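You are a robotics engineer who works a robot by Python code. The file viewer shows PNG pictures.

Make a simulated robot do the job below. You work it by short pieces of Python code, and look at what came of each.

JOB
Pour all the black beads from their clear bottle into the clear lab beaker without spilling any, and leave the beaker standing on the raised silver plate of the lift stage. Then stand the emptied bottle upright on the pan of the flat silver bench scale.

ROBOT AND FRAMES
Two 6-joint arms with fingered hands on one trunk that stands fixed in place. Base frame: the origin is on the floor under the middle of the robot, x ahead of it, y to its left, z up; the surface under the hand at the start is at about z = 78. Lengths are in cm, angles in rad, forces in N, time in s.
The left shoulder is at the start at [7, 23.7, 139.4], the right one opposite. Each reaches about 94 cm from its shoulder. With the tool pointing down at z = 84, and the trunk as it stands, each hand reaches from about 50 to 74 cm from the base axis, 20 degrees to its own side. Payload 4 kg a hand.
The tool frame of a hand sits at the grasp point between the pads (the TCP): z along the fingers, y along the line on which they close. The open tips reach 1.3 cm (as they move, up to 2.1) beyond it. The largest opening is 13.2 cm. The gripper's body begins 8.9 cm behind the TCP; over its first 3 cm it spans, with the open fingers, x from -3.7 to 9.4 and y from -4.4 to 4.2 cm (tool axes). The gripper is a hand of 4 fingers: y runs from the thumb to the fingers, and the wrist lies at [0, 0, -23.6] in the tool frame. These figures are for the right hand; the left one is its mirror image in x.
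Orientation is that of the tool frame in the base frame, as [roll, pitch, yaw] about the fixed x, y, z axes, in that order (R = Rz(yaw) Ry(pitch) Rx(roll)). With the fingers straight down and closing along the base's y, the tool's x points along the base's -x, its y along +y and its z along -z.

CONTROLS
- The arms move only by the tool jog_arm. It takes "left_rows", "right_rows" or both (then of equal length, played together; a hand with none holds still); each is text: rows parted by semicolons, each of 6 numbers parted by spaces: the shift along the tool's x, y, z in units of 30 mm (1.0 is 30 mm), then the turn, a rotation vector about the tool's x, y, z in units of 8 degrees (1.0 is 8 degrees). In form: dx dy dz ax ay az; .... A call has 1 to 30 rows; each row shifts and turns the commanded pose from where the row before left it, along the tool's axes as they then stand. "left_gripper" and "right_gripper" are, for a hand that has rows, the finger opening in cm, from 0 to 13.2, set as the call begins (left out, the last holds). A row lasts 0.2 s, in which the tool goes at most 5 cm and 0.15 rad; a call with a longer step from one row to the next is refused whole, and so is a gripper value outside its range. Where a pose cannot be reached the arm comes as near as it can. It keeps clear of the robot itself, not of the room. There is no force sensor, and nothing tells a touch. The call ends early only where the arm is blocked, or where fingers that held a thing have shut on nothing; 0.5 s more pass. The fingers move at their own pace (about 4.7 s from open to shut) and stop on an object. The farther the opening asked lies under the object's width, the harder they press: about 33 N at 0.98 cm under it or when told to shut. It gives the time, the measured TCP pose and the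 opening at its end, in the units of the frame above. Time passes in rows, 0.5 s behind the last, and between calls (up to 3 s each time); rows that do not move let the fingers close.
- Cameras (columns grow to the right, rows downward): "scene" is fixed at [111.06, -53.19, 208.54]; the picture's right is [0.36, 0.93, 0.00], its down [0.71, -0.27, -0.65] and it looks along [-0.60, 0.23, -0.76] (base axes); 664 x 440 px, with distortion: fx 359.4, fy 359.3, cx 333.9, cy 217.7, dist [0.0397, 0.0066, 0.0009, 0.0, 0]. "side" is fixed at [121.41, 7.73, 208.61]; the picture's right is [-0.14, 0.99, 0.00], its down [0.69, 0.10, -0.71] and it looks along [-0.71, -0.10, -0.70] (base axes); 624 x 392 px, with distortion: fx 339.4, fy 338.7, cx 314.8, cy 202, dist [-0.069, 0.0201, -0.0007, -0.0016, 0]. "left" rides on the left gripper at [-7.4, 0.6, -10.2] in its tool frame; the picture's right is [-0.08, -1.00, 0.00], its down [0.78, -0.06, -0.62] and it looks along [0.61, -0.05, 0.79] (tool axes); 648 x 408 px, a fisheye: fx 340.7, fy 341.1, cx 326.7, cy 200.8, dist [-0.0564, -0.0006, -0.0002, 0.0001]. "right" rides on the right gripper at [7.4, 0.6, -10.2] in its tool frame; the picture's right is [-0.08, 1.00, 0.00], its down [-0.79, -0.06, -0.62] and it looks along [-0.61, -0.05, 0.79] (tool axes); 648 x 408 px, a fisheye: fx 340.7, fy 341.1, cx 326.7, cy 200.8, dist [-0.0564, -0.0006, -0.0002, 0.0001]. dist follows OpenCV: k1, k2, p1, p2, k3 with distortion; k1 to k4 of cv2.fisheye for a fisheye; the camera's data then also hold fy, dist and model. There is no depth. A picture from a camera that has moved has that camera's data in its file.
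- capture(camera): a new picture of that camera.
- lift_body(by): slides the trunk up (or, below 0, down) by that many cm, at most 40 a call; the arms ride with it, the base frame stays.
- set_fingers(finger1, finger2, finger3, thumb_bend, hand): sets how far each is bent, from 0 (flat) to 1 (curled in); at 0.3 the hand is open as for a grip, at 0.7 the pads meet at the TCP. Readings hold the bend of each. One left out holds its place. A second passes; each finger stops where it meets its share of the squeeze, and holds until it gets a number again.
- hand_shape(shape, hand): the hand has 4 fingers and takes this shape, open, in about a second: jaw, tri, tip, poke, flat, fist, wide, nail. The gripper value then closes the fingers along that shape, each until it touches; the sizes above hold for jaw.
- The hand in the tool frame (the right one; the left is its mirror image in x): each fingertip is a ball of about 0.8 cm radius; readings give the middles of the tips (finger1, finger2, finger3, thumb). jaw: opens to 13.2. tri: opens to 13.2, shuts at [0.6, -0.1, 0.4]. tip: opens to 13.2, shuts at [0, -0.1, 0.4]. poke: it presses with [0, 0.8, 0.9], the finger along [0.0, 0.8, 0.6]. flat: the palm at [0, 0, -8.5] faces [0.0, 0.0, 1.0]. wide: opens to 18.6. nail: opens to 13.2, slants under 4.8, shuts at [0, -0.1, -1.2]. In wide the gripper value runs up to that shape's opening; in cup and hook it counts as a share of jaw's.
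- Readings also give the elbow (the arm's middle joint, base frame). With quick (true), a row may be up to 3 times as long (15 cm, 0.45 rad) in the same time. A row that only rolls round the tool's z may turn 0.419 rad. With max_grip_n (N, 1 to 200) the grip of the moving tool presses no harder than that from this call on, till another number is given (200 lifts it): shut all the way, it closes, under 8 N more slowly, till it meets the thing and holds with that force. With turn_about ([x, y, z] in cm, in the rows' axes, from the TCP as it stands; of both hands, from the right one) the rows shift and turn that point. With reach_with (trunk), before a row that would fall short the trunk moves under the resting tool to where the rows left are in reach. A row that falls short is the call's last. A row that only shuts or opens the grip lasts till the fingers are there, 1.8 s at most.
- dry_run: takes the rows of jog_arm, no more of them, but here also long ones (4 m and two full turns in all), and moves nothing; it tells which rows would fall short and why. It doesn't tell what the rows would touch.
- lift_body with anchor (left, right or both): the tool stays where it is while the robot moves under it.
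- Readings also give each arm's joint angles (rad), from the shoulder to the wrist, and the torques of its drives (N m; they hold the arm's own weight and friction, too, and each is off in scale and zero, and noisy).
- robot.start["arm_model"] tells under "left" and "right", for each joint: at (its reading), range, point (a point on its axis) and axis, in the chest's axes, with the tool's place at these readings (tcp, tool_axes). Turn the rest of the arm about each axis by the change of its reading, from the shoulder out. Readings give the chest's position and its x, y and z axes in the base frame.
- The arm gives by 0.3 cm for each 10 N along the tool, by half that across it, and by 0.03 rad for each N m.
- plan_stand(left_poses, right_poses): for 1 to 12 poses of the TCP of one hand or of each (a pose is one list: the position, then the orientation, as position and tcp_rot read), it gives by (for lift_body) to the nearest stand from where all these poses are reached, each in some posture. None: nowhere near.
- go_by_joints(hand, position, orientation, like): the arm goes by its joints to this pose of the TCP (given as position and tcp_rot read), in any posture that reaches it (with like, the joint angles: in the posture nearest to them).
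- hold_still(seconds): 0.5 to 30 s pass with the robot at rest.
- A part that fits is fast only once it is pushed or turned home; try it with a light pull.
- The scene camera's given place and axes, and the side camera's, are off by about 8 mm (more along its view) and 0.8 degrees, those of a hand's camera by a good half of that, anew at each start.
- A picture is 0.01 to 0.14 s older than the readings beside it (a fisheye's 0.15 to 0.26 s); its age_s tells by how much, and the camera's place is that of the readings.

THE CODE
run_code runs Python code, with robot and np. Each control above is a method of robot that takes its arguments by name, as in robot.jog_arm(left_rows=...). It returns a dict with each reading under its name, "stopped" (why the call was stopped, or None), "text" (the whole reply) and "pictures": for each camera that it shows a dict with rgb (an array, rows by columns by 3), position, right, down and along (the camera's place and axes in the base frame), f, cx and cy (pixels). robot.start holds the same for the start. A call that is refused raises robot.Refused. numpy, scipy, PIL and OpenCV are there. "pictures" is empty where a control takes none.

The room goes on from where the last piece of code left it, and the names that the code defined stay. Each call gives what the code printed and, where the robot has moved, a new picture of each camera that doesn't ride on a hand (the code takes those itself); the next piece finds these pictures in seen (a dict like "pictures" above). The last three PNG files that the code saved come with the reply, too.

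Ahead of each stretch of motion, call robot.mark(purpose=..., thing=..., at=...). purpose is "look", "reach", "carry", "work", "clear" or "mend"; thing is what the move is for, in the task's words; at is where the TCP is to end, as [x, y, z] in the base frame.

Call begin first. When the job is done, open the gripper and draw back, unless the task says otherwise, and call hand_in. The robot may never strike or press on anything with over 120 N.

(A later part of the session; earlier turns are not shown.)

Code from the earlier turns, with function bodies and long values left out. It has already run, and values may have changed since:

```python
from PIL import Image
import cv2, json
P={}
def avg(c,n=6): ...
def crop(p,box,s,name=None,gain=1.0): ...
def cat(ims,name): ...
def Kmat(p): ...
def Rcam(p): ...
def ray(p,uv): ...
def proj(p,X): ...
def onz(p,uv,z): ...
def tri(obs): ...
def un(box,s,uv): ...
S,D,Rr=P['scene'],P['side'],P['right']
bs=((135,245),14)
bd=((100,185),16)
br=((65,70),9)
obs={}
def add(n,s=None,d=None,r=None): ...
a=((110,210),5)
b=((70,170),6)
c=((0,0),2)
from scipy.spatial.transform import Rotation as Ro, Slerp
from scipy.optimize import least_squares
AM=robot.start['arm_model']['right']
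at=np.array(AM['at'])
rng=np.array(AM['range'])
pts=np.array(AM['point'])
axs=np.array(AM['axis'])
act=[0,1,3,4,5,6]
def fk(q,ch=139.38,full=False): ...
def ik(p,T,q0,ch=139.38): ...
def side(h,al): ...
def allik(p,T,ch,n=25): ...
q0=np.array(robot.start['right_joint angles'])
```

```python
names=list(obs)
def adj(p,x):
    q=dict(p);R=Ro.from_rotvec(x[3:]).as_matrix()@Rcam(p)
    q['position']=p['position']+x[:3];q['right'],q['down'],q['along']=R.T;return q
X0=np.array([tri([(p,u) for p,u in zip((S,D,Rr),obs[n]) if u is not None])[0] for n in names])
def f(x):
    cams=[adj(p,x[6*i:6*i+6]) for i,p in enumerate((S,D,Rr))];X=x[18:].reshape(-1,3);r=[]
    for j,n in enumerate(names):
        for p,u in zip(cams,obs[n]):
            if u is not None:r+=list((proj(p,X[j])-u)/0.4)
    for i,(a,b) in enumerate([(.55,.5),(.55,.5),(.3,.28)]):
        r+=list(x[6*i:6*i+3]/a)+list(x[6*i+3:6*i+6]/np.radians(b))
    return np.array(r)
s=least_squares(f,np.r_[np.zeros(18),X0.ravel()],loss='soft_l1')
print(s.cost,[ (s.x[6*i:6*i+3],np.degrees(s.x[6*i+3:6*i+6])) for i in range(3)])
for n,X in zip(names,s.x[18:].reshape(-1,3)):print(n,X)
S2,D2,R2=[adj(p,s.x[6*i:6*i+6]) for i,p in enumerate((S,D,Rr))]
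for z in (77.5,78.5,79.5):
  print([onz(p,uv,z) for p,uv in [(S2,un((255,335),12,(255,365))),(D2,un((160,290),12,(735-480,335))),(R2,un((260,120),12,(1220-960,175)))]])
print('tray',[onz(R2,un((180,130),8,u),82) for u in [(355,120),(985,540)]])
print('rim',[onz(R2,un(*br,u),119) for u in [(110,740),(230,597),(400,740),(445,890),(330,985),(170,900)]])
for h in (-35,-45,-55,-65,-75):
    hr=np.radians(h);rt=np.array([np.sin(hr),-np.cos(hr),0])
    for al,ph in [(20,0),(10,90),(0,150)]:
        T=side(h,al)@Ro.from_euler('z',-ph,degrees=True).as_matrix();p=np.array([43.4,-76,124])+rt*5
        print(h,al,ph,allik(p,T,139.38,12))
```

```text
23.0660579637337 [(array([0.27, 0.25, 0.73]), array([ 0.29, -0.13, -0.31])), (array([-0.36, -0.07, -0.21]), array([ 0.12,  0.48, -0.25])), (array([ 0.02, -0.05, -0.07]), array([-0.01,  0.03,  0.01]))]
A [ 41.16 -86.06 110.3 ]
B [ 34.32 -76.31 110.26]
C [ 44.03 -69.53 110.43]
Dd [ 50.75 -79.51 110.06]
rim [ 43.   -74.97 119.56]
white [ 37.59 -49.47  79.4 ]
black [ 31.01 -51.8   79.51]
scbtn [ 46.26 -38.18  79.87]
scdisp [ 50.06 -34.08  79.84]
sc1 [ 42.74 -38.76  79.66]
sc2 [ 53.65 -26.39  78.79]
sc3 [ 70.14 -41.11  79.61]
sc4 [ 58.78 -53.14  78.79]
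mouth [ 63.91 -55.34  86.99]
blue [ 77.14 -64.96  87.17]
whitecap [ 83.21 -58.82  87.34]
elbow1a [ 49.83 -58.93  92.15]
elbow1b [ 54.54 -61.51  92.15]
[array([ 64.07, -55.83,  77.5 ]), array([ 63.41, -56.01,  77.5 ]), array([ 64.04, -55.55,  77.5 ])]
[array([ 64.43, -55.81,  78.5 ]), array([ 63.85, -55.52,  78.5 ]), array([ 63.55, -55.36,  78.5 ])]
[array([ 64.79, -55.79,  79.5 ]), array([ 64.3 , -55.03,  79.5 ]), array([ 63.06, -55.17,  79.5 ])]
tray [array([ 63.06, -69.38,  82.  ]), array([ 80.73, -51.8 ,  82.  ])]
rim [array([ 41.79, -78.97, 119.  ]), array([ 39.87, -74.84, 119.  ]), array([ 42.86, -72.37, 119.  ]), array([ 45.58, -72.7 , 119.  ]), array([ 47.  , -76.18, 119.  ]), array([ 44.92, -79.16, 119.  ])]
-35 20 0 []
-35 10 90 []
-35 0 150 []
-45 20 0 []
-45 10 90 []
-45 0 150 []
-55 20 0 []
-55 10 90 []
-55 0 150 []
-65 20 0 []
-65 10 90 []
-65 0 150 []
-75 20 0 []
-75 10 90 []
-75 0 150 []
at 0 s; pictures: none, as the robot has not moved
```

```python
def rv(a): return Ro.from_rotvec(a).as_matrix()
def fkJ(q,ch):
    R=np.eye(3);t=np.zeros(3);Pp=[];Aa=[]
    for i in act:
        a=axs[i]/np.linalg.norm(axs[i]);Pp.append(R@pts[i]+t);Aa.append(R@a)
        th=q[i]-at[i];K=np.array([[0,-a[2],a[1]],[a[2],0,-a[0]],[-a[1],a[0],0]])
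        Ri=np.eye(3)+np.sin(th)*K+(1-np.cos(th))*K@K
        t=t+R@(pts[i]-Ri@pts[i]);R=R@Ri
    p=R@np.array(AM['tcp'])+t;T=R@np.array(AM['tool_axes']).T
    Aa=np.array(Aa);J=np.r_[np.cross(Aa,p-np.array(Pp)).T,20*Aa.T]
    return p+[0,0,ch],T,J
def ikn(p,T,q0,ch,it=60):
    q=np.array(q0,float)
    for k in range(it):
        pp,TT,J=fkJ(q,ch);e=np.r_[p-pp,20*Ro.from_matrix(T@TT.T).as_rotvec()]
        if np.linalg.norm(e)<0.02:break
        dq=np.linalg.solve(J.T@J+0.3*np.eye(6),J.T@e);m=np.abs(dq).max()
        q[act]+=dq*min(1,0.4/m)
    return q,np.linalg.norm(e)
def marg(q): return np.minimum(q-rng[:,0],rng[:,1]-q)[act].min()
BK=np.array([43.0,-75.3,119.4])
def pourpose(h,psi,th,al=20,up=4.3):
    ax=np.array([np.cos(np.radians(psi)),np.sin(np.radians(psi)),0]);d=np.cross([0,0,1],ax) # pour direction
    Q=rv(-ax*np.radians(th));T=Q@side(h,al)
    lip=Q@(np.array([0,0,up])+1.7*d)
    return BK+[0,0,1.5]-1.0*d-lip,T
for ch in (139.4,145.5):
  for h in (-70,-80,-90,-100,-110):
    for dp in (-20,0,20):
        q=np.array([0.2,0.9,0,1.6,1.8,1.4,0.3]);L=[]
        for th in (30,60,90,120,140,160):
            p,T=pourpose(h,h+dp,th);q,e=ikn(p,T,q,ch);L.append((q.copy(),e))
        print(ch,h,dp,'err',np.array([l[1] for l in L]).round(1),'j2',np.array([l[0][1] for l in L]),'j6',np.array([l[0][5] for l in L]),'m %.2f'%min(marg(l[0]) for l in L))
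```

```text
139.4 -70 -20 err [8.8 3.9 0.  0.  0.  0. ] j2 [1.83 1.36 1.14 0.89 0.8  0.75] j6 [1.63 2.   2.11 2.05 1.94 1.83] m -1.00
139.4 -70 0 err [7.4 4.8 2.2 0.2 0.  0. ] j2 [1.31 1.42 1.39 1.55 1.46 1.47] j6 [1.81 1.89 1.91 1.89 1.84 1.78] m -0.34
139.4 -70 20 err [ 5.8  4.6  5.2  6.2 10.6 13.9] j2 [1.36 1.4  1.45 1.58 1.64 1.64] j6 [1.68 1.73 1.75 1.74 1.75 1.63] m -0.10
139.4 -80 -20 err [4.5 0.  0.  0.  0.  0. ] j2 [1.74 1.86 2.18 2.35 2.41 2.45] j6 [1.72 1.76 1.72 1.78 1.84 1.88] m -1.63
139.4 -80 0 err [3. 0. 0. 0. 0. 0.] j2 [1.85 1.61 1.94 2.03 2.05 2.05] j6 [1.7  1.88 1.9  1.95 1.97 1.97] m -0.84
139.4 -80 20 err [ 2.9  0.   0.   3.3  5.9 10.7] j2 [1.56 1.63 1.57 1.7  1.85 1.61] j6 [1.75 1.83 1.86 1.92 2.   1.68] m -0.37
139.4 -90 -20 err [0. 0. 0. 0. 0. 0.] j2 [1.3  1.03 0.85 0.73 0.68 0.64] j6 [1.98 2.2  2.23 2.13 2.05 1.95] m -0.52
139.4 -90 0 err [0. 0. 0. 0. 0. 0.] j2 [1.26 1.09 0.98 0.92 0.91 0.92] j6 [1.94 2.03 2.   1.9  1.81 1.71] m -0.29
139.4 -90 20 err [0.  0.  0.  0.  2.4 6.7] j2 [1.2  1.11 1.15 1.34 1.63 1.7 ] j6 [1.86 1.85 1.79 1.78 1.87 1.84] m -0.05
139.4 -100 -20 err [0. 0. 0. 0. 0. 0.] j2 [1.02 0.89 0.77 0.68 0.64 0.61] j6 [2.13 2.27 2.27 2.18 2.1  2.02] m -0.26
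139.4 -100 0 err [0. 0. 0. 0. 0. 0.] j2 [1.01 0.91 0.84 0.81 0.8  0.8 ] j6 [2.05 2.1  2.05 1.94 1.84 1.75] m -0.09
139.4 -100 20 err [0.  0.  0.  0.  0.  0.9] j2 [0.98 0.94 0.97 1.09 1.26 1.66] j6 [1.95 1.91 1.82 1.74 1.72 1.85] m 0.06
139.4 -110 -20 err [0.  0.  0.  0.  1.1 2.5] j2 [0.88 0.8  0.72 0.65 0.61 0.59] j6 [2.2  2.31 2.3  2.21 2.12 2.09] m -0.30
139.4 -110 0 err [0. 0. 0. 0. 0. 0.] j2 [0.86 0.8  0.75 0.73 0.72 0.72] j6 [2.12 2.15 2.1  1.99 1.9  1.8 ] m -0.14
139.4 -110 20 err [0. 0. 0. 0. 0. 0.] j2 [0.85 0.82 0.85 0.94 1.04 1.21] j6 [2.01 1.96 1.87 1.76 1.69 1.67] m -0.01
145.5 -70 -20 err [5.3 0.4 0.  0.  0.  0. ] j2 [1.89 1.63 2.11 2.32 2.41 2.46] j6 [1.46 1.71 1.61 1.66 1.73 1.78] m -1.52
145.5 -70 0 err [3.6 0.4 0.  0.  0.  0. ] j2 [1.23 1.64 1.91 2.03 2.07 2.08] j6 [1.63 1.69 1.77 1.86 1.9  1.91] m -0.63
145.5 -70 20 err [1.1 0.  0.  0.  0.1 3.6] j2 [1.47 1.29 1.23 1.31 1.57 1.21] j6 [1.54 1.58 1.55 1.54 1.67 1.29] m -0.16
145.5 -80 -20 err [0.2 0.  0.  0.  0.  0. ] j2 [1.52 1.13 0.89 0.74 0.67 0.63] j6 [1.67 2.01 2.12 2.05 1.97 1.87] m -0.69
145.5 -80 0 err [0. 0. 0. 0. 0. 0.] j2 [1.34 1.13 1.01 0.93 0.91 0.91] j6 [1.71 1.84 1.85 1.77 1.69 1.59] m -0.33
145.5 -80 20 err [0.  0.  0.  0.  0.  0.9] j2 [1.19 1.07 1.07 1.15 1.29 1.61] j6 [1.65 1.65 1.6  1.54 1.54 1.68] m -0.01
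145.5 -90 -20 err [0. 0. 0. 0. 0. 0.] j2 [1.11 0.95 0.79 0.68 0.63 0.59] j6 [1.92 2.12 2.18 2.1  2.03 1.94] m -0.32
145.5 -90 0 err [0. 0. 0. 0. 0. 0.] j2 [1.05 0.94 0.86 0.81 0.79 0.8 ] j6 [1.86 1.94 1.92 1.83 1.74 1.65] m -0.08
145.5 -90 20 err [0. 0. 0. 0. 0. 0.] j2 [0.99 0.92 0.93 1.01 1.12 1.3 ] j6 [1.76 1.74 1.66 1.57 1.53 1.52] m 0.15
145.5 -100 -20 err [0.  0.  0.  0.  0.  0.5] j2 [0.93 0.84 0.73 0.64 0.6  0.57] j6 [2.04 2.19 2.22 2.15 2.07 1.99] m -0.22
145.5 -100 0 err [0. 0. 0. 0. 0. 0.] j2 [0.89 0.82 0.76 0.72 0.71 0.71] j6 [1.96 2.02 1.99 1.9  1.81 1.71] m -0.01
145.5 -100 20 err [0. 0. 0. 0. 0. 0.] j2 [0.86 0.81 0.82 0.89 0.98 1.11] j6 [1.85 1.82 1.74 1.62 1.55 1.5 ] m 0.15
145.5 -110 -20 err [0.  0.  0.  0.  2.2 3.3] j2 [0.81 0.76 0.69 0.61 0.59 0.57] j6 [2.11 2.24 2.26 2.1  2.17 2.13] m -0.25
145.5 -110 0 err [0. 0. 0. 0. 0. 0.] j2 [0.79 0.73 0.69 0.66 0.65 0.65] j6 [2.04 2.09 2.06 1.97 1.88 1.79] m -0.08
145.5 -110 20 err [0. 0. 0. 0. 0. 0.] j2 [0.76 0.73 0.74 0.8  0.86 0.96] j6 [1.93 1.9  1.81 1.69 1.6  1.52] m 0.07
at 0 s; pictures: none, as the robot has not moved
```

```python
BT=np.array([63.9,-55.5,82.7])
for h,back,up in [(-50,14,4),(-45,14,8),(-60,14,4)]:
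    T=side(h,20);p=BT-back*T[:,2]+[0,0,up]
    q1,e=ikn(p,T,np.array([.26,.3,0,.93,2.14,.56,0]),139.38);print(h,p,q1,e)
    qg,e=ikn(BT,T,q1,139.38);print(' grasp',qg,e, ikn(BT,T,q1,145.5))
    p0=fk(q0)[0];u=(p-p0)/np.linalg.norm(p-p0)
    for t in np.linspace(0,1,11):
        pp,TT,J=fk(q0+(q1-q0)*t,full=True);d=pp-p0
        print('   ',pp,'off %.1f'%np.linalg.norm(d-u*(d@u)),TT[:,2],'wr',J[5])
import inspect
print([m for m in dir(robot) if not m.startswith('_')])
```

```text
-50 [ 55.44 -45.42  91.49] [-0.08  0.13  0.    1.62  2.12  0.92 -0.24] 0.0002799827291096155
 grasp [0.29 0.25 0.   0.85 1.88 0.65 0.22] 0.000604931060665806 (array([0.44, 0.21, 0.  , 0.45, 1.46, 0.59, 0.67]), np.float64(0.5807979635657607))
    [ 34.02 -41.79 143.3 ] off 0.0 [-0. -0. -1.] wr [ 34.07 -41.77 166.94]
    [ 35.29 -34.33 141.78] off 7.6 [-0.07  0.49 -0.87] wr [ 36.89 -45.83 162.38]
    [ 36.23 -29.14 144.46] off 12.8 [-0.14  0.85 -0.51] wr [ 39.6  -49.13 156.62]
    [ 37.77 -28.17 149.3 ] off 14.5 [-0.18  0.98 -0.02] wr [ 41.99 -51.42 149.81]
    [ 40.53 -31.96 153.43] off 13.6 [-0.14  0.87  0.48] wr [ 43.89 -52.48 142.18]
    [ 44.47 -39.46 154.  ] off 13.9 [-0.03  0.54  0.84] wr [ 45.16 -52.12 134.05]
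    [ 49.01 -48.3  149.11] off 17.3 [0.14 0.08 0.99] wr [ 45.71 -50.25 125.78]
    [ 53.13 -55.48 138.44] off 20.4 [ 0.32 -0.37  0.87] wr [ 45.52 -46.84 117.8 ]
    [ 55.86 -58.27 123.39] off 19.4 [ 0.48 -0.69  0.54] wr [ 44.61 -41.95 110.5 ]
    [ 56.62 -54.98 106.65] off 12.5 [ 0.57 -0.81  0.1 ] wr [ 43.1  -35.73 104.31]
    [ 55.44 -45.42  91.49] off 0.0 [ 0.6  -0.72 -0.34] wr [ 41.16 -28.4   99.57]
-45 [ 54.6  -46.2   95.49] [-0.16  0.22  0.    1.8   2.29  0.92 -0.37] 0.0007084474733718349
 grasp [0.25 0.27 0.   0.9  1.89 0.56 0.19] 0.0020310942204848307 (array([0.56, 0.23, 0.  , 0.18, 1.12, 0.58, 0.99]), np.float64(0.09663706454867362))
    [ 34.02 -41.79 143.3 ] off 0.0 [-0. -0. -1.] wr [ 34.07 -41.77 166.94]
    [ 34.69 -33.71 141.51] off 8.2 [-0.09  0.49 -0.87] wr [ 36.9  -45.22 162.04]
    [ 35.01 -27.98 144.26] off 13.8 [-0.19  0.84 -0.5 ] wr [ 39.48 -47.9  156.18]
    [ 36.13 -26.64 149.44] off 15.3 [-0.23  0.97 -0.  ] wr [ 41.62 -49.64 149.53]
    [ 38.75 -30.27 154.05] off 13.8 [-0.19  0.85  0.5 ] wr [ 43.19 -50.31 142.33]
    [ 42.83 -37.75 155.12] off 13.2 [-0.05  0.51  0.86] wr [ 44.1  -49.82 134.83]
    [ 47.64 -46.68 150.7 ] off 16.2 [0.14 0.06 0.99] wr [ 44.29 -48.12 127.34]
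    [ 52.02 -54.06 140.5 ] off 19.2 [ 0.35 -0.37  0.86] wr [ 43.77 -45.25 120.17]
    [ 54.9  -57.23 125.99] off 18.2 [ 0.52 -0.68  0.52] wr [ 42.6  -41.26 113.64]
    [ 55.71 -54.62 109.92] off 11.6 [ 0.63 -0.78  0.08] wr [ 40.92 -36.28 108.03]
    [ 54.6  -46.2   95.49] off 0.0 [ 0.66 -0.66 -0.34] wr [ 38.89 -30.49 103.57]
-60 [ 57.32 -44.11  91.49] [ 0.06  0.03  0.    1.48  1.98  1.07 -0.16] 0.0001447385084448414
 grasp [0.41 0.2  0.   0.69 1.83 0.81 0.3 ] 0.0011610340176966697 (array([ 0.76,  0.17,  0.  , -0.12,  1.28,  0.75,  0.98]), np.float64(2.158083319968697))
    [ 34.02 -41.79 143.3 ] off 0.0 [-0. -0. -1.] wr [ 34.07 -41.77 166.94]
    [ 35.42 -34.96 142.19] off 6.9 [-0.05  0.48 -0.87] wr [ 36.71 -46.36 162.86]
    [ 36.46 -30.31 144.95] off 11.8 [-0.13  0.84 -0.53] wr [ 39.42 -50.2  157.37]
    [ 37.85 -29.67 149.67] off 13.4 [-0.18  0.98 -0.04] wr [ 42.03 -52.92 150.63]
    [ 40.18 -33.59 153.67] off 12.6 [-0.18  0.87  0.46] wr [ 44.36 -54.21 142.89]
    [ 43.6  -41.05 154.22] off 13.2 [-0.11  0.54  0.83] wr [ 46.25 -53.81 134.5 ]
    [ 47.79 -49.75 149.47] off 17.1 [0.01 0.08 1.  ] wr [ 47.56 -51.55 125.9 ]
    [ 52.04 -56.71 138.98] off 20.6 [ 0.16 -0.39  0.9 ] wr [ 48.21 -47.4  117.59]
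    [ 55.46 -59.11 123.97] off 20.0 [ 0.31 -0.75  0.59] wr [ 48.16 -41.41 110.1 ]
    [ 57.32 -55.05 107.03] off 13.2 [ 0.42 -0.9   0.13] wr [ 47.47 -33.79 103.94]
    [ 57.32 -44.11  91.49] off 0.0 [ 0.47 -0.81 -0.34] wr [ 46.22 -24.87  99.57]
['Refused', 'start']
at 0 s; pictures: none, as the robot has not moved
```

```python
qs=np.array([.15,.42,0,1.48,-.51,-.88,2.64])
for ch in (139.4,134,130,126):
  for h in (-30,-38,-45):
    T=side(h,20)
    print(ch,h,'grasp',ikn(BT,T,qs,ch)[0],'pre',ikn(BT-13*T[:,2]+[0,0,2],T,qs,ch)[0],'scale',ikn(np.array([57,-41,84.5]),T,qs,ch)[0])
T=side(-42,20);p=BT-13*T[:,2]+[0,0,12]
q1,e=ikn(p,T,qs,139.38);print(p,q1,e)
p0=fk(q0)[0];u=(p-p0)/np.linalg.norm(p-p0)
for t in np.linspace(0,1,11):
    pp,TT,J=fk(q0+(q1-q0)*t,full=True);d=pp-p0
    print('   ',pp,'off %.1f'%np.linalg.norm(d-u*(d@u)),TT[:,2],'wr',J[5])
for h,dp in [(-80,0),(-85,5),(-80,10)]:
    q=np.array([0.2,0.9,0,1.6,-1.3,-1.7,2.4])
    for th in (0,30,60,90,120,140,160):
        p,T=pourpose(h,h+dp,th);q,e=ikn(p,T,q,145.5);print(h,dp,th,p,q,round(e,2))
```

```text
139.4 -30 grasp [ 0.16  0.37  0.    0.96 -1.32 -0.28  3.39] pre [-0.27  0.41  0.    1.64 -0.83 -0.55  2.96] scale [-0.13  0.15  0.    1.46 -1.14 -0.49  3.01]
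139.4 -38 grasp [ 0.2   0.32  0.    0.94 -1.25 -0.43  3.33] pre [-0.2   0.29  0.    1.62 -0.91 -0.69  2.94] scale [-0.09  0.08  0.    1.42 -1.22 -0.63  3.06]
139.4 -45 grasp [ 0.25  0.27  0.    0.9  -1.25 -0.56  3.34] pre [-0.12  0.19  0.    1.57 -1.   -0.8   2.95] scale [-0.04  0.04  0.    1.37 -1.27 -0.75  3.11]
134 -30 grasp [ 0.08  0.42  0.    1.22 -0.79 -0.38  2.91] pre [-0.31  0.5   0.    1.82 -0.64 -0.67  2.84] scale [-0.17  0.17  0.    1.65 -0.89 -0.58  2.75]
134 -38 grasp [ 0.12  0.36  0.    1.2  -0.89 -0.52  2.98] pre [-0.22  0.35  0.    1.8  -0.74 -0.8   2.79] scale [-0.12  0.1   0.    1.62 -1.02 -0.71  2.83]
134 -45 grasp [ 0.17  0.31  0.    1.17 -0.96 -0.65  3.04] pre [-0.14  0.23  0.    1.75 -0.86 -0.9   2.79] scale [-0.07  0.04  0.    1.58 -1.11 -0.81  2.9 ]
130 -30 grasp [ 0.04  0.47  0.    1.37 -0.58 -0.47  2.73] pre [-0.33  0.58  0.    1.93 -0.54 -0.77  2.79] scale [-0.19  0.2   0.    1.78 -0.76 -0.67  2.62]
130 -38 grasp [ 0.09  0.4   0.    1.35 -0.71 -0.61  2.82] pre [-0.23  0.4   0.    1.91 -0.65 -0.89  2.72] scale [-0.14  0.11  0.    1.75 -0.9  -0.77  2.69]
130 -45 grasp [ 0.14  0.35  0.    1.32 -0.81 -0.72  2.89] pre [-0.14  0.26  0.    1.86 -0.77 -0.98  2.7 ] scale [-0.09  0.05  0.    1.7  -1.02 -0.87  2.76]
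126 -30 grasp [ 0.02  0.52  0.    1.49 -0.44 -0.56  2.63] pre [-0.34  0.67  0.    2.03 -0.45 -0.88  2.78] scale [-0.19  0.23  0.    1.9  -0.65 -0.76  2.51]
126 -38 grasp [ 0.07  0.45  0.    1.48 -0.58 -0.7   2.71] pre [-0.22  0.46  0.    2.01 -0.56 -0.99  2.66] scale [-0.14  0.13  0.    1.86 -0.81 -0.85  2.58]
126 -45 grasp [ 0.12  0.38  0.    1.45 -0.69 -0.81  2.77] pre [-0.12  0.3   0.    1.96 -0.69 -1.07  2.62] scale [-0.08  0.05  0.    1.82 -0.93 -0.94  2.64]
[ 54.82 -47.33  99.15] [-0.17  0.32  0.    1.9  -0.7  -0.96  2.69] 0.000602404449090677
    [ 34.02 -41.79 143.3 ] off 0.0 [-0. -0. -1.] wr [ 34.07 -41.77 166.94]
    [ 41.1  -38.12 139.73] off 6.5 [ 0.18  0.28 -0.94] wr [ 36.81 -44.8  161.99]
    [ 47.39 -34.49 138.01] off 13.0 [ 0.34  0.53 -0.77] wr [ 39.24 -47.09 156.27]
    [ 52.96 -32.13 137.61] off 18.4 [ 0.5   0.69 -0.52] wr [ 41.22 -48.53 149.93]
    [ 57.83 -31.84 137.54] off 22.3 [ 0.64  0.73 -0.24] wr [ 42.63 -49.04 143.18]
    [ 61.87 -33.81 136.59] off 24.4 [0.78 0.62 0.01] wr [ 43.4  -48.57 136.24]
    [ 64.71 -37.57 133.65] off 24.6 [0.9  0.4  0.18] wr [ 43.51 -47.1  129.37]
    [ 65.87 -42.11 128.08] off 22.5 [0.97 0.11 0.22] wr [ 42.96 -44.67 122.8 ]
    [ 64.79 -46.1  119.89] off 17.9 [ 0.97 -0.2   0.13] wr [ 41.84 -41.34 116.79]
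    [ 61.11 -48.19 109.8 ] off 10.4 [ 0.88 -0.46 -0.07] wr [ 40.24 -37.22 111.54]
    [ 54.82 -47.33  99.15] off 0.0 [ 0.7  -0.63 -0.34] wr [ 38.31 -32.46 107.23]
-80 0 0 [ 40.34 -75.77 116.6 ] [-0.74  1.72  0.    1.84  0.29 -1.48  3.9 ] 0.54
-80 0 30 [ 38.45 -76.1  118.03] [-0.76  1.8   0.    1.81  0.44 -1.59  3.43] 0.01
-80 0 60 [ 37.51 -76.27 120.22] [-0.92  2.01  0.    1.76  0.65 -1.66  3.1 ] 0.0
-80 0 90 [ 37.78 -76.22 122.6 ] [-1.04  2.14  0.    1.7   0.73 -1.75  2.7 ] 0.0
-80 0 120 [ 39.18 -75.97 124.52] [-1.14  2.21  0.    1.65  0.7  -1.84  2.26] 0.0
-80 0 140 [ 40.58 -75.73 125.29] [-1.19  2.23  0.    1.63  0.62 -1.88  1.94] 0.0
-80 0 160 [ 42.14 -75.45 125.52] [-1.23  2.23  0.    1.62  0.51 -1.91  1.61] 0.02
-85 5 0 [ 40.34 -75.77 116.6 ] [-0.4   1.34  0.    1.81  0.06 -1.6   3.51] 0.0
-85 5 30 [ 38.45 -76.1  118.03] [-0.23  1.15  0.    1.76 -0.16 -1.77  2.81] 0.01
-85 5 60 [ 37.51 -76.27 120.22] [-0.14  1.02  0.    1.7  -0.43 -1.85  2.19] 0.0
-85 5 90 [ 37.78 -76.22 122.6 ] [-0.11  0.95  0.    1.66 -0.69 -1.82  1.64] 0.0
-85 5 120 [ 39.18 -75.97 124.52] [-0.13  0.93  0.    1.63 -0.88 -1.73  1.15] 0.0
-85 5 140 [ 40.58 -75.73 125.29] [-0.16  0.93  0.    1.63 -0.96 -1.65  0.85] 0.0
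-85 5 160 [ 42.14 -75.45 125.52] [-0.21  0.96  0.    1.64 -0.99 -1.56  0.55] 0.02
-80 10 0 [ 40.46 -76.22 116.6 ] [-0.8   1.8   0.    1.83  0.34 -1.45  3.97] 1.1
-80 10 30 [ 38.66 -76.88 118.03] [-0.88  1.88  0.    1.79  0.42 -1.59  3.56] 0.0
-80 10 60 [ 37.76 -77.21 120.22] [-1.04  2.03  0.    1.74  0.51 -1.71  3.23] 0.0
-80 10 90 [ 38.02 -77.11 122.6 ] [-1.14  2.08  0.    1.7   0.46 -1.84  2.82] 0.0
-80 10 120 [ 39.36 -76.62 124.52] [-1.19  2.07  0.    1.69  0.28 -1.93  2.33] 0.0
-80 10 140 [ 40.69 -76.14 125.29] [-1.19  2.03  0.    1.69  0.1  -1.95  1.95] 0.0
-80 10 160 [ 42.18 -75.6  125.52] [-1.15  1.95  0.    1.71 -0.13 -1.91  1.53] 0.0
at 0 s; pictures: none, as the robot has not moved
```

```python
def eul(T): return Ro.from_matrix(T).as_euler('xyz').tolist()
def pose(r): return np.array(r['right_position']),Ro.from_euler('xyz',r['right_tcp_rot']).as_matrix()
def show(r): print({k:r[k] for k in ['stopped','time_s','right_position','right_tcp_rot','right_gripper_width','right_joint angles','chest position']})
T=side(-40,20);p=BT-14*T[:,2]+[0.6,0.8,12.5]
q1,e=ikn(p,T,qs,139.38);print(p,q1,e)
robot.mark(purpose='reach',thing='clear bottle with the black beads',at=BT.tolist())
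try:
    r=robot.go_by_joints(hand='right',position=p.tolist(),orientation=eul(T),like=q1.tolist());print(r['text'])
    H1=avg('right');crop(H1,(0,0,648,408),2,'a.png')
except robot.Refused as ex: print(ex)
```

```text
[ 54.42 -46.24  99.99] [-0.2   0.32  0.    1.95 -0.68 -0.95  2.65] 0.0028060386476362565
time_s: 6.1
left_position: [42.49, 60.2, 147.63]
left_tcp_rot: [3.141, 0.0, -3.14]
left_gripper_width: 13.17
left_shape: jaw
left_bend: [0.3, 0.3, 0.3, 0.3]
left_fingertips: [[-2.26, 7.45, 0.48], [0.08, 7.5, 0.48], [2.26, 7.34, 0.48], [0.01, -7.64, 0.36]]
left_joint angles: [-0.017, 2.297, 0.0, 1.274, -0.864, 1.751, -1.794]
left_joint torques: [8.33, 15.46, -0.04, -5.16, -0.24, -0.05, -0.04]
left_elbow: [10.64, 50.35, 162.87]
right_position: [54.41, -46.2, 99.91]
right_tcp_rot: [3.14, -1.225, -0.694]
right_gripper_width: 13.2
right_shape: jaw
right_bend: [0.3, 0.3, 0.3, 0.3]
right_fingertips: [[2.24, 7.41, 0.53], [0.01, 7.38, 0.48], [-2.27, 7.39, 0.42], [0.05, -7.53, 0.32]]
right_joint angles: [-0.201, 0.323, 0.0, 1.95, -0.686, -0.948, 2.658]
right_joint torques: [6.93, 5.96, -0.53, 8.01, -0.65, 0.36, -0.14]
right_elbow: [3.11, -34.73, 105.7]
trunk travel left (down, up): [-87.6, 6.4]
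chest position: [0.01, 0.07, 139.38]
chest axes: [[1.0, -0.0001, -0.0002], [0.0001, 1.0, 0.0], [0.0002, 0.0, 1.0]]
right std 3.1901178464173077
at 6 s; pictures: scene, side, a.png
```

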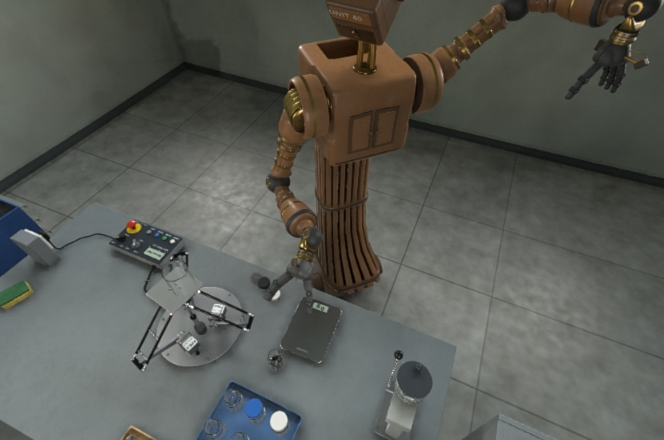

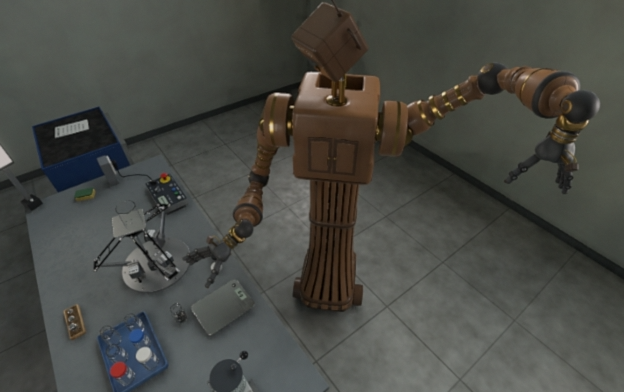

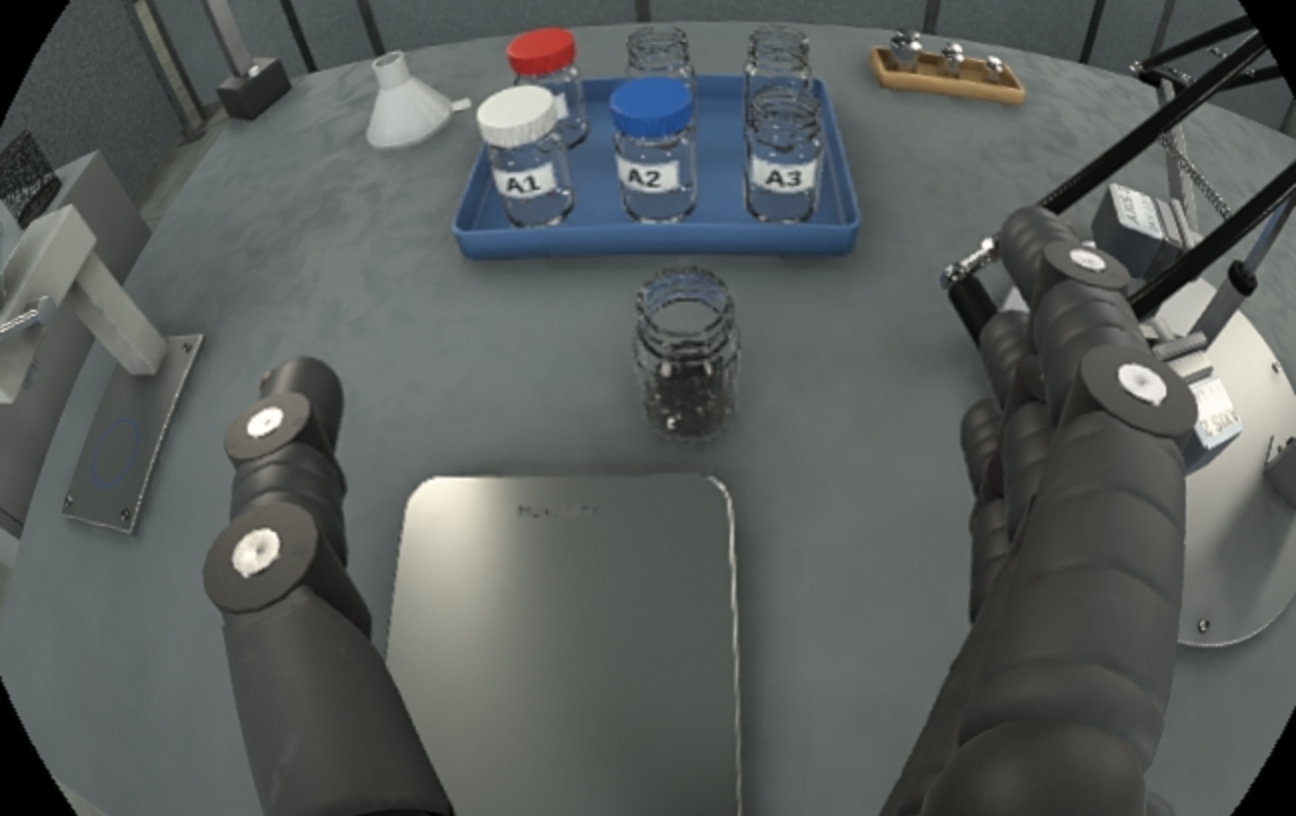

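```python
r1=r;seen1=seen
crop(H1,(300,120,390,250),9,'a.png',gain=1.4)
crop(H1,(215,0,445,140),6,'b.png',gain=1.2)
cat([crop(seen['scene'],(235,215,335,335),7,gain=1.5),crop(seen['side'],(165,190,265,310),7,gain=2)],'c.png')
```

```text
at 6 s; pictures: a.png, b.png, c.png
```

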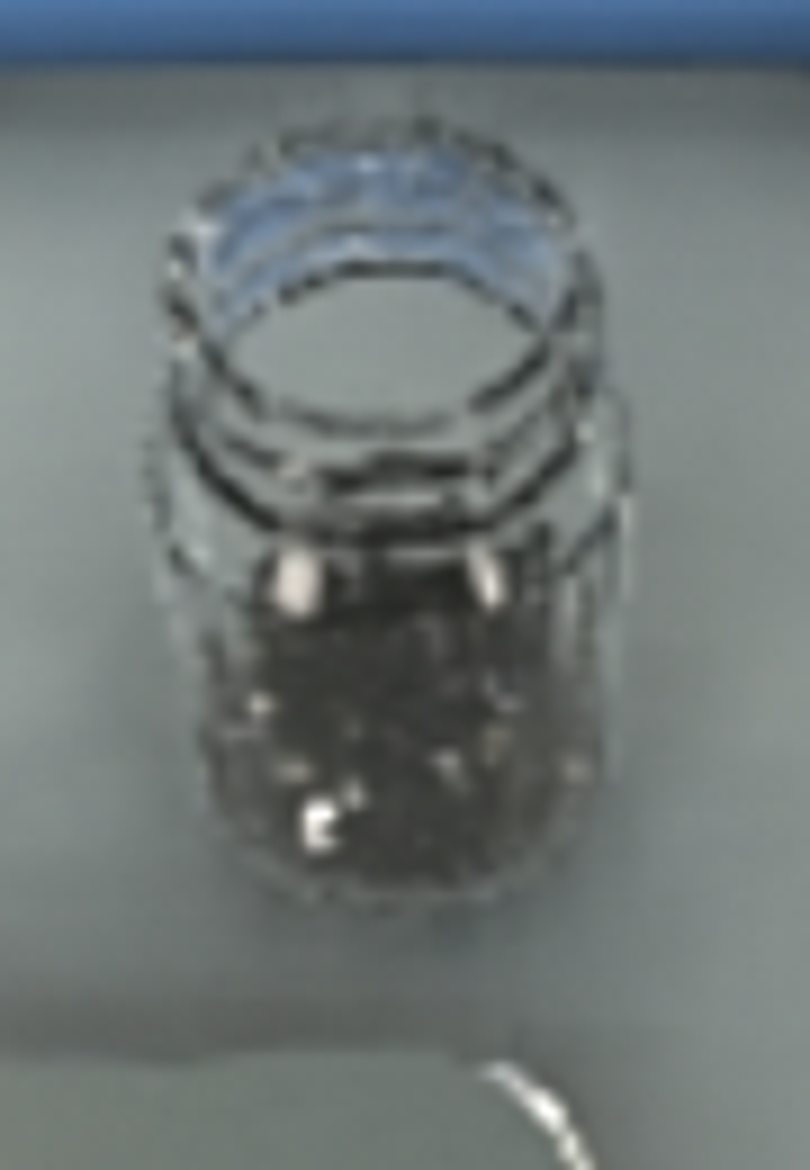

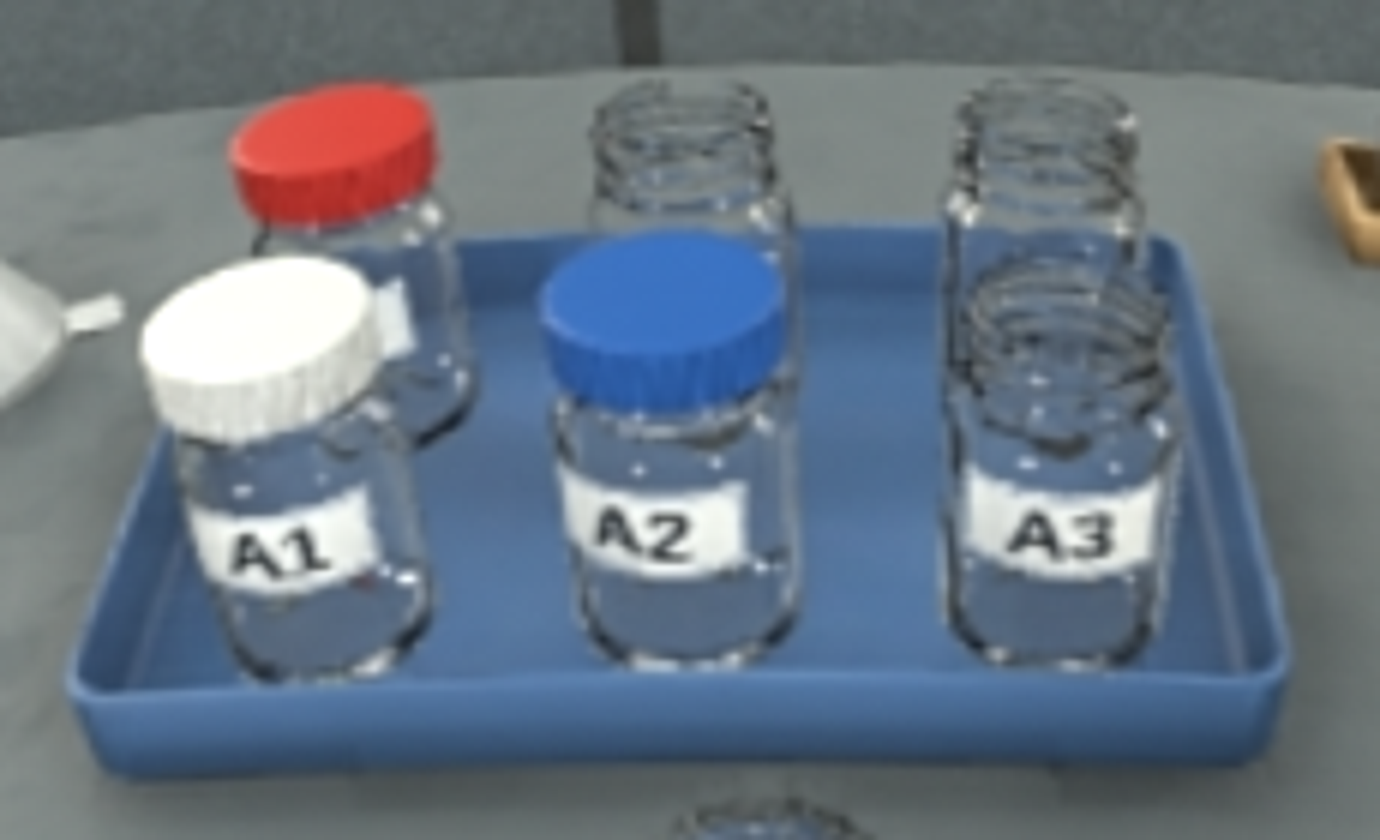

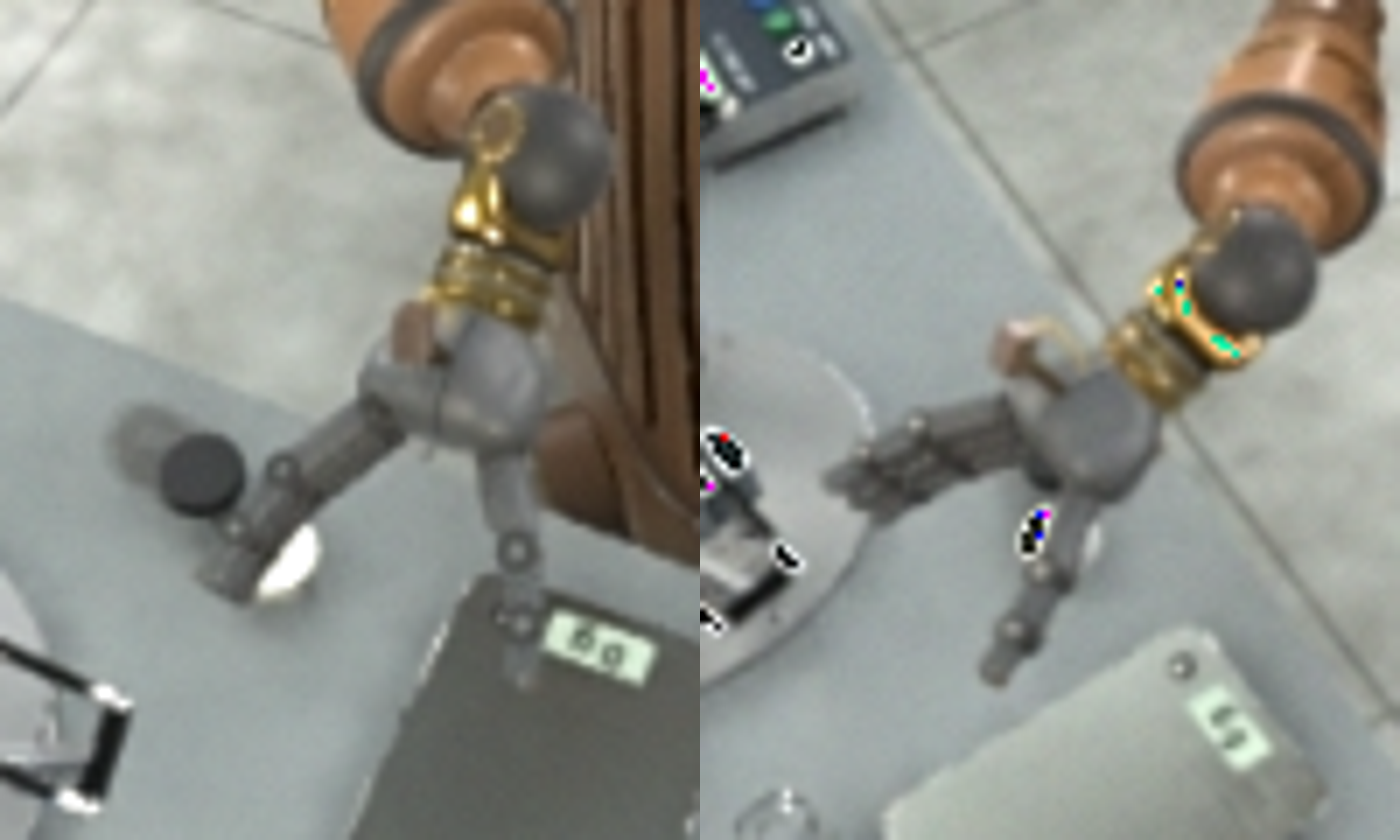

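```python
r=robot.lift_body(by=-11);show(r);r2=r
H2=avg('right');crop(H2,(0,0,648,408),2,'a.png')
```

```text
{'stopped': None, 'time_s': 8.0, 'right_position': [54.49, -46.26, 88.95], 'right_tcp_rot': [3.138, -1.227, -0.696], 'right_gripper_width': 13.2, 'right_joint angles': [-0.199, 0.321, 0.0, 1.948, -0.688, -0.949, 2.66], 'chest position': [0.04, -0.08, 128.47]}
right std 4.869238939238044
at 8 s; pictures: scene, side, a.png
```

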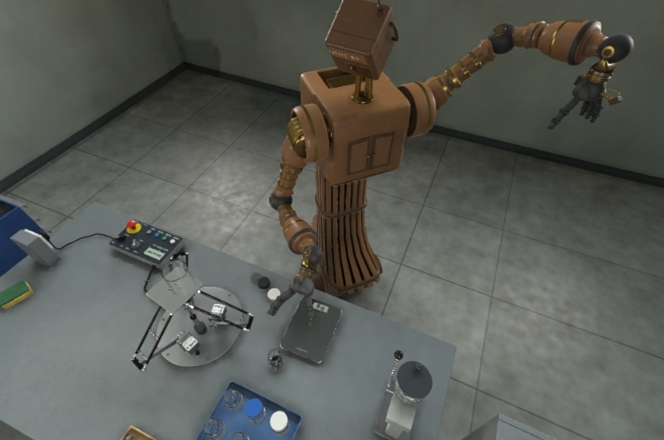

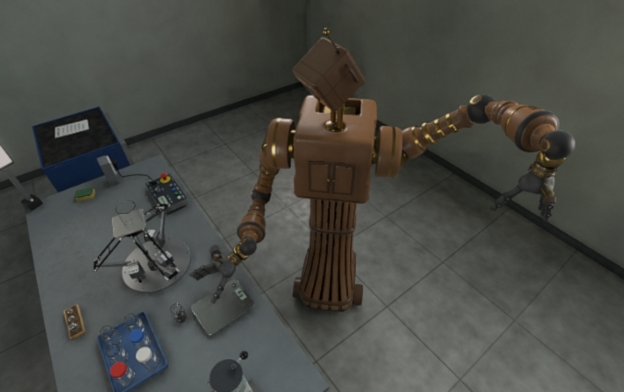

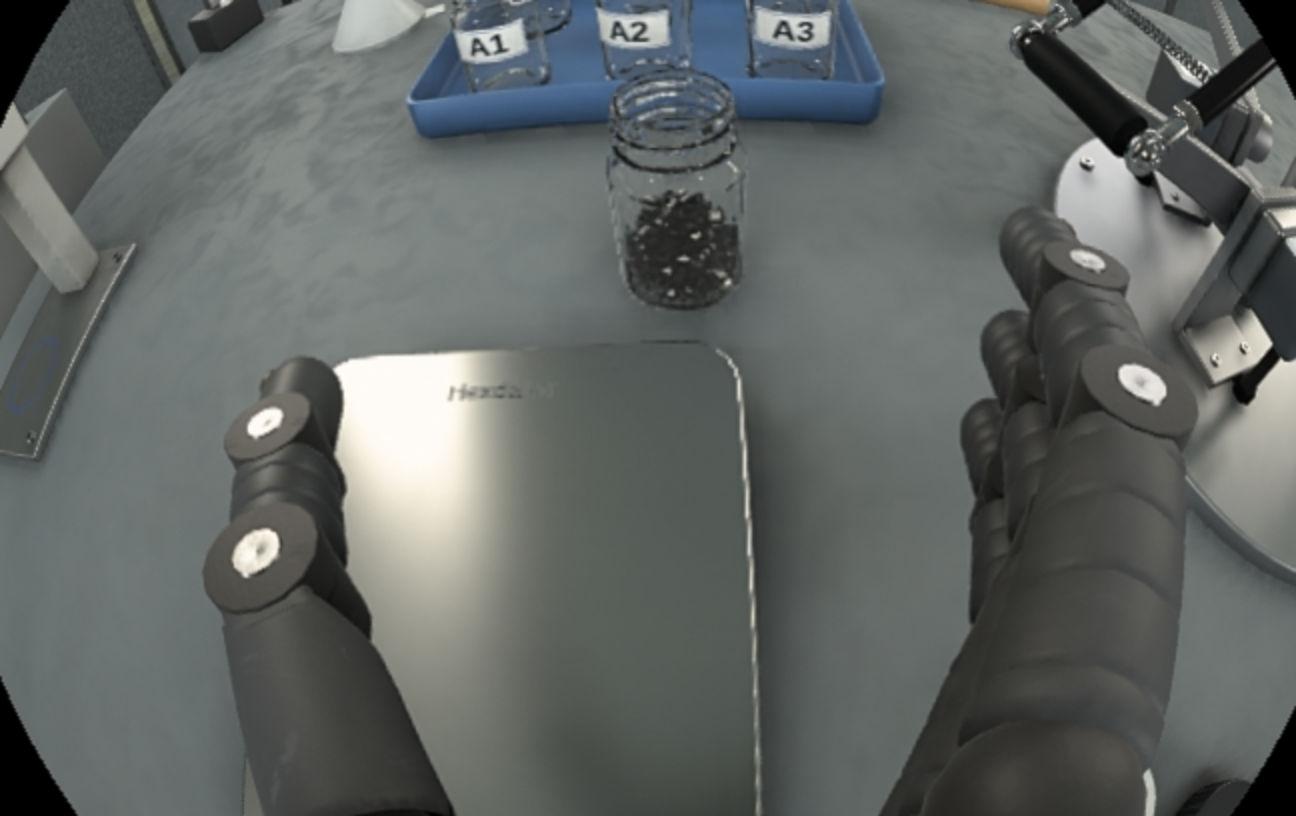

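```python
def crop(p,box,s,name=None,gain=1.0):
    im=Image.fromarray(np.clip(np.asarray(p['rgb']).astype(float)*gain,0,255).astype(np.uint8)).crop(box)
    im=im.resize((int(im.width*s),int(im.height*s)),Image.BICUBIC)
    if name: im.save(name)
    return im
crop(H2,(290,25,390,165),8,'a.png',gain=1.4)
cat([crop(H1,(20,155,120,275),5,gain=1.4),crop(H2,(0,115,100,235),5,gain=1.4),crop(Rr,(365,180,445,240),7,gain=1.4)],'b.png')
crop(Rr,(190,0,410,165),6,'c.png',gain=1.2)
```

```text
at 8 s; pictures: a.png, b.png, c.png
```

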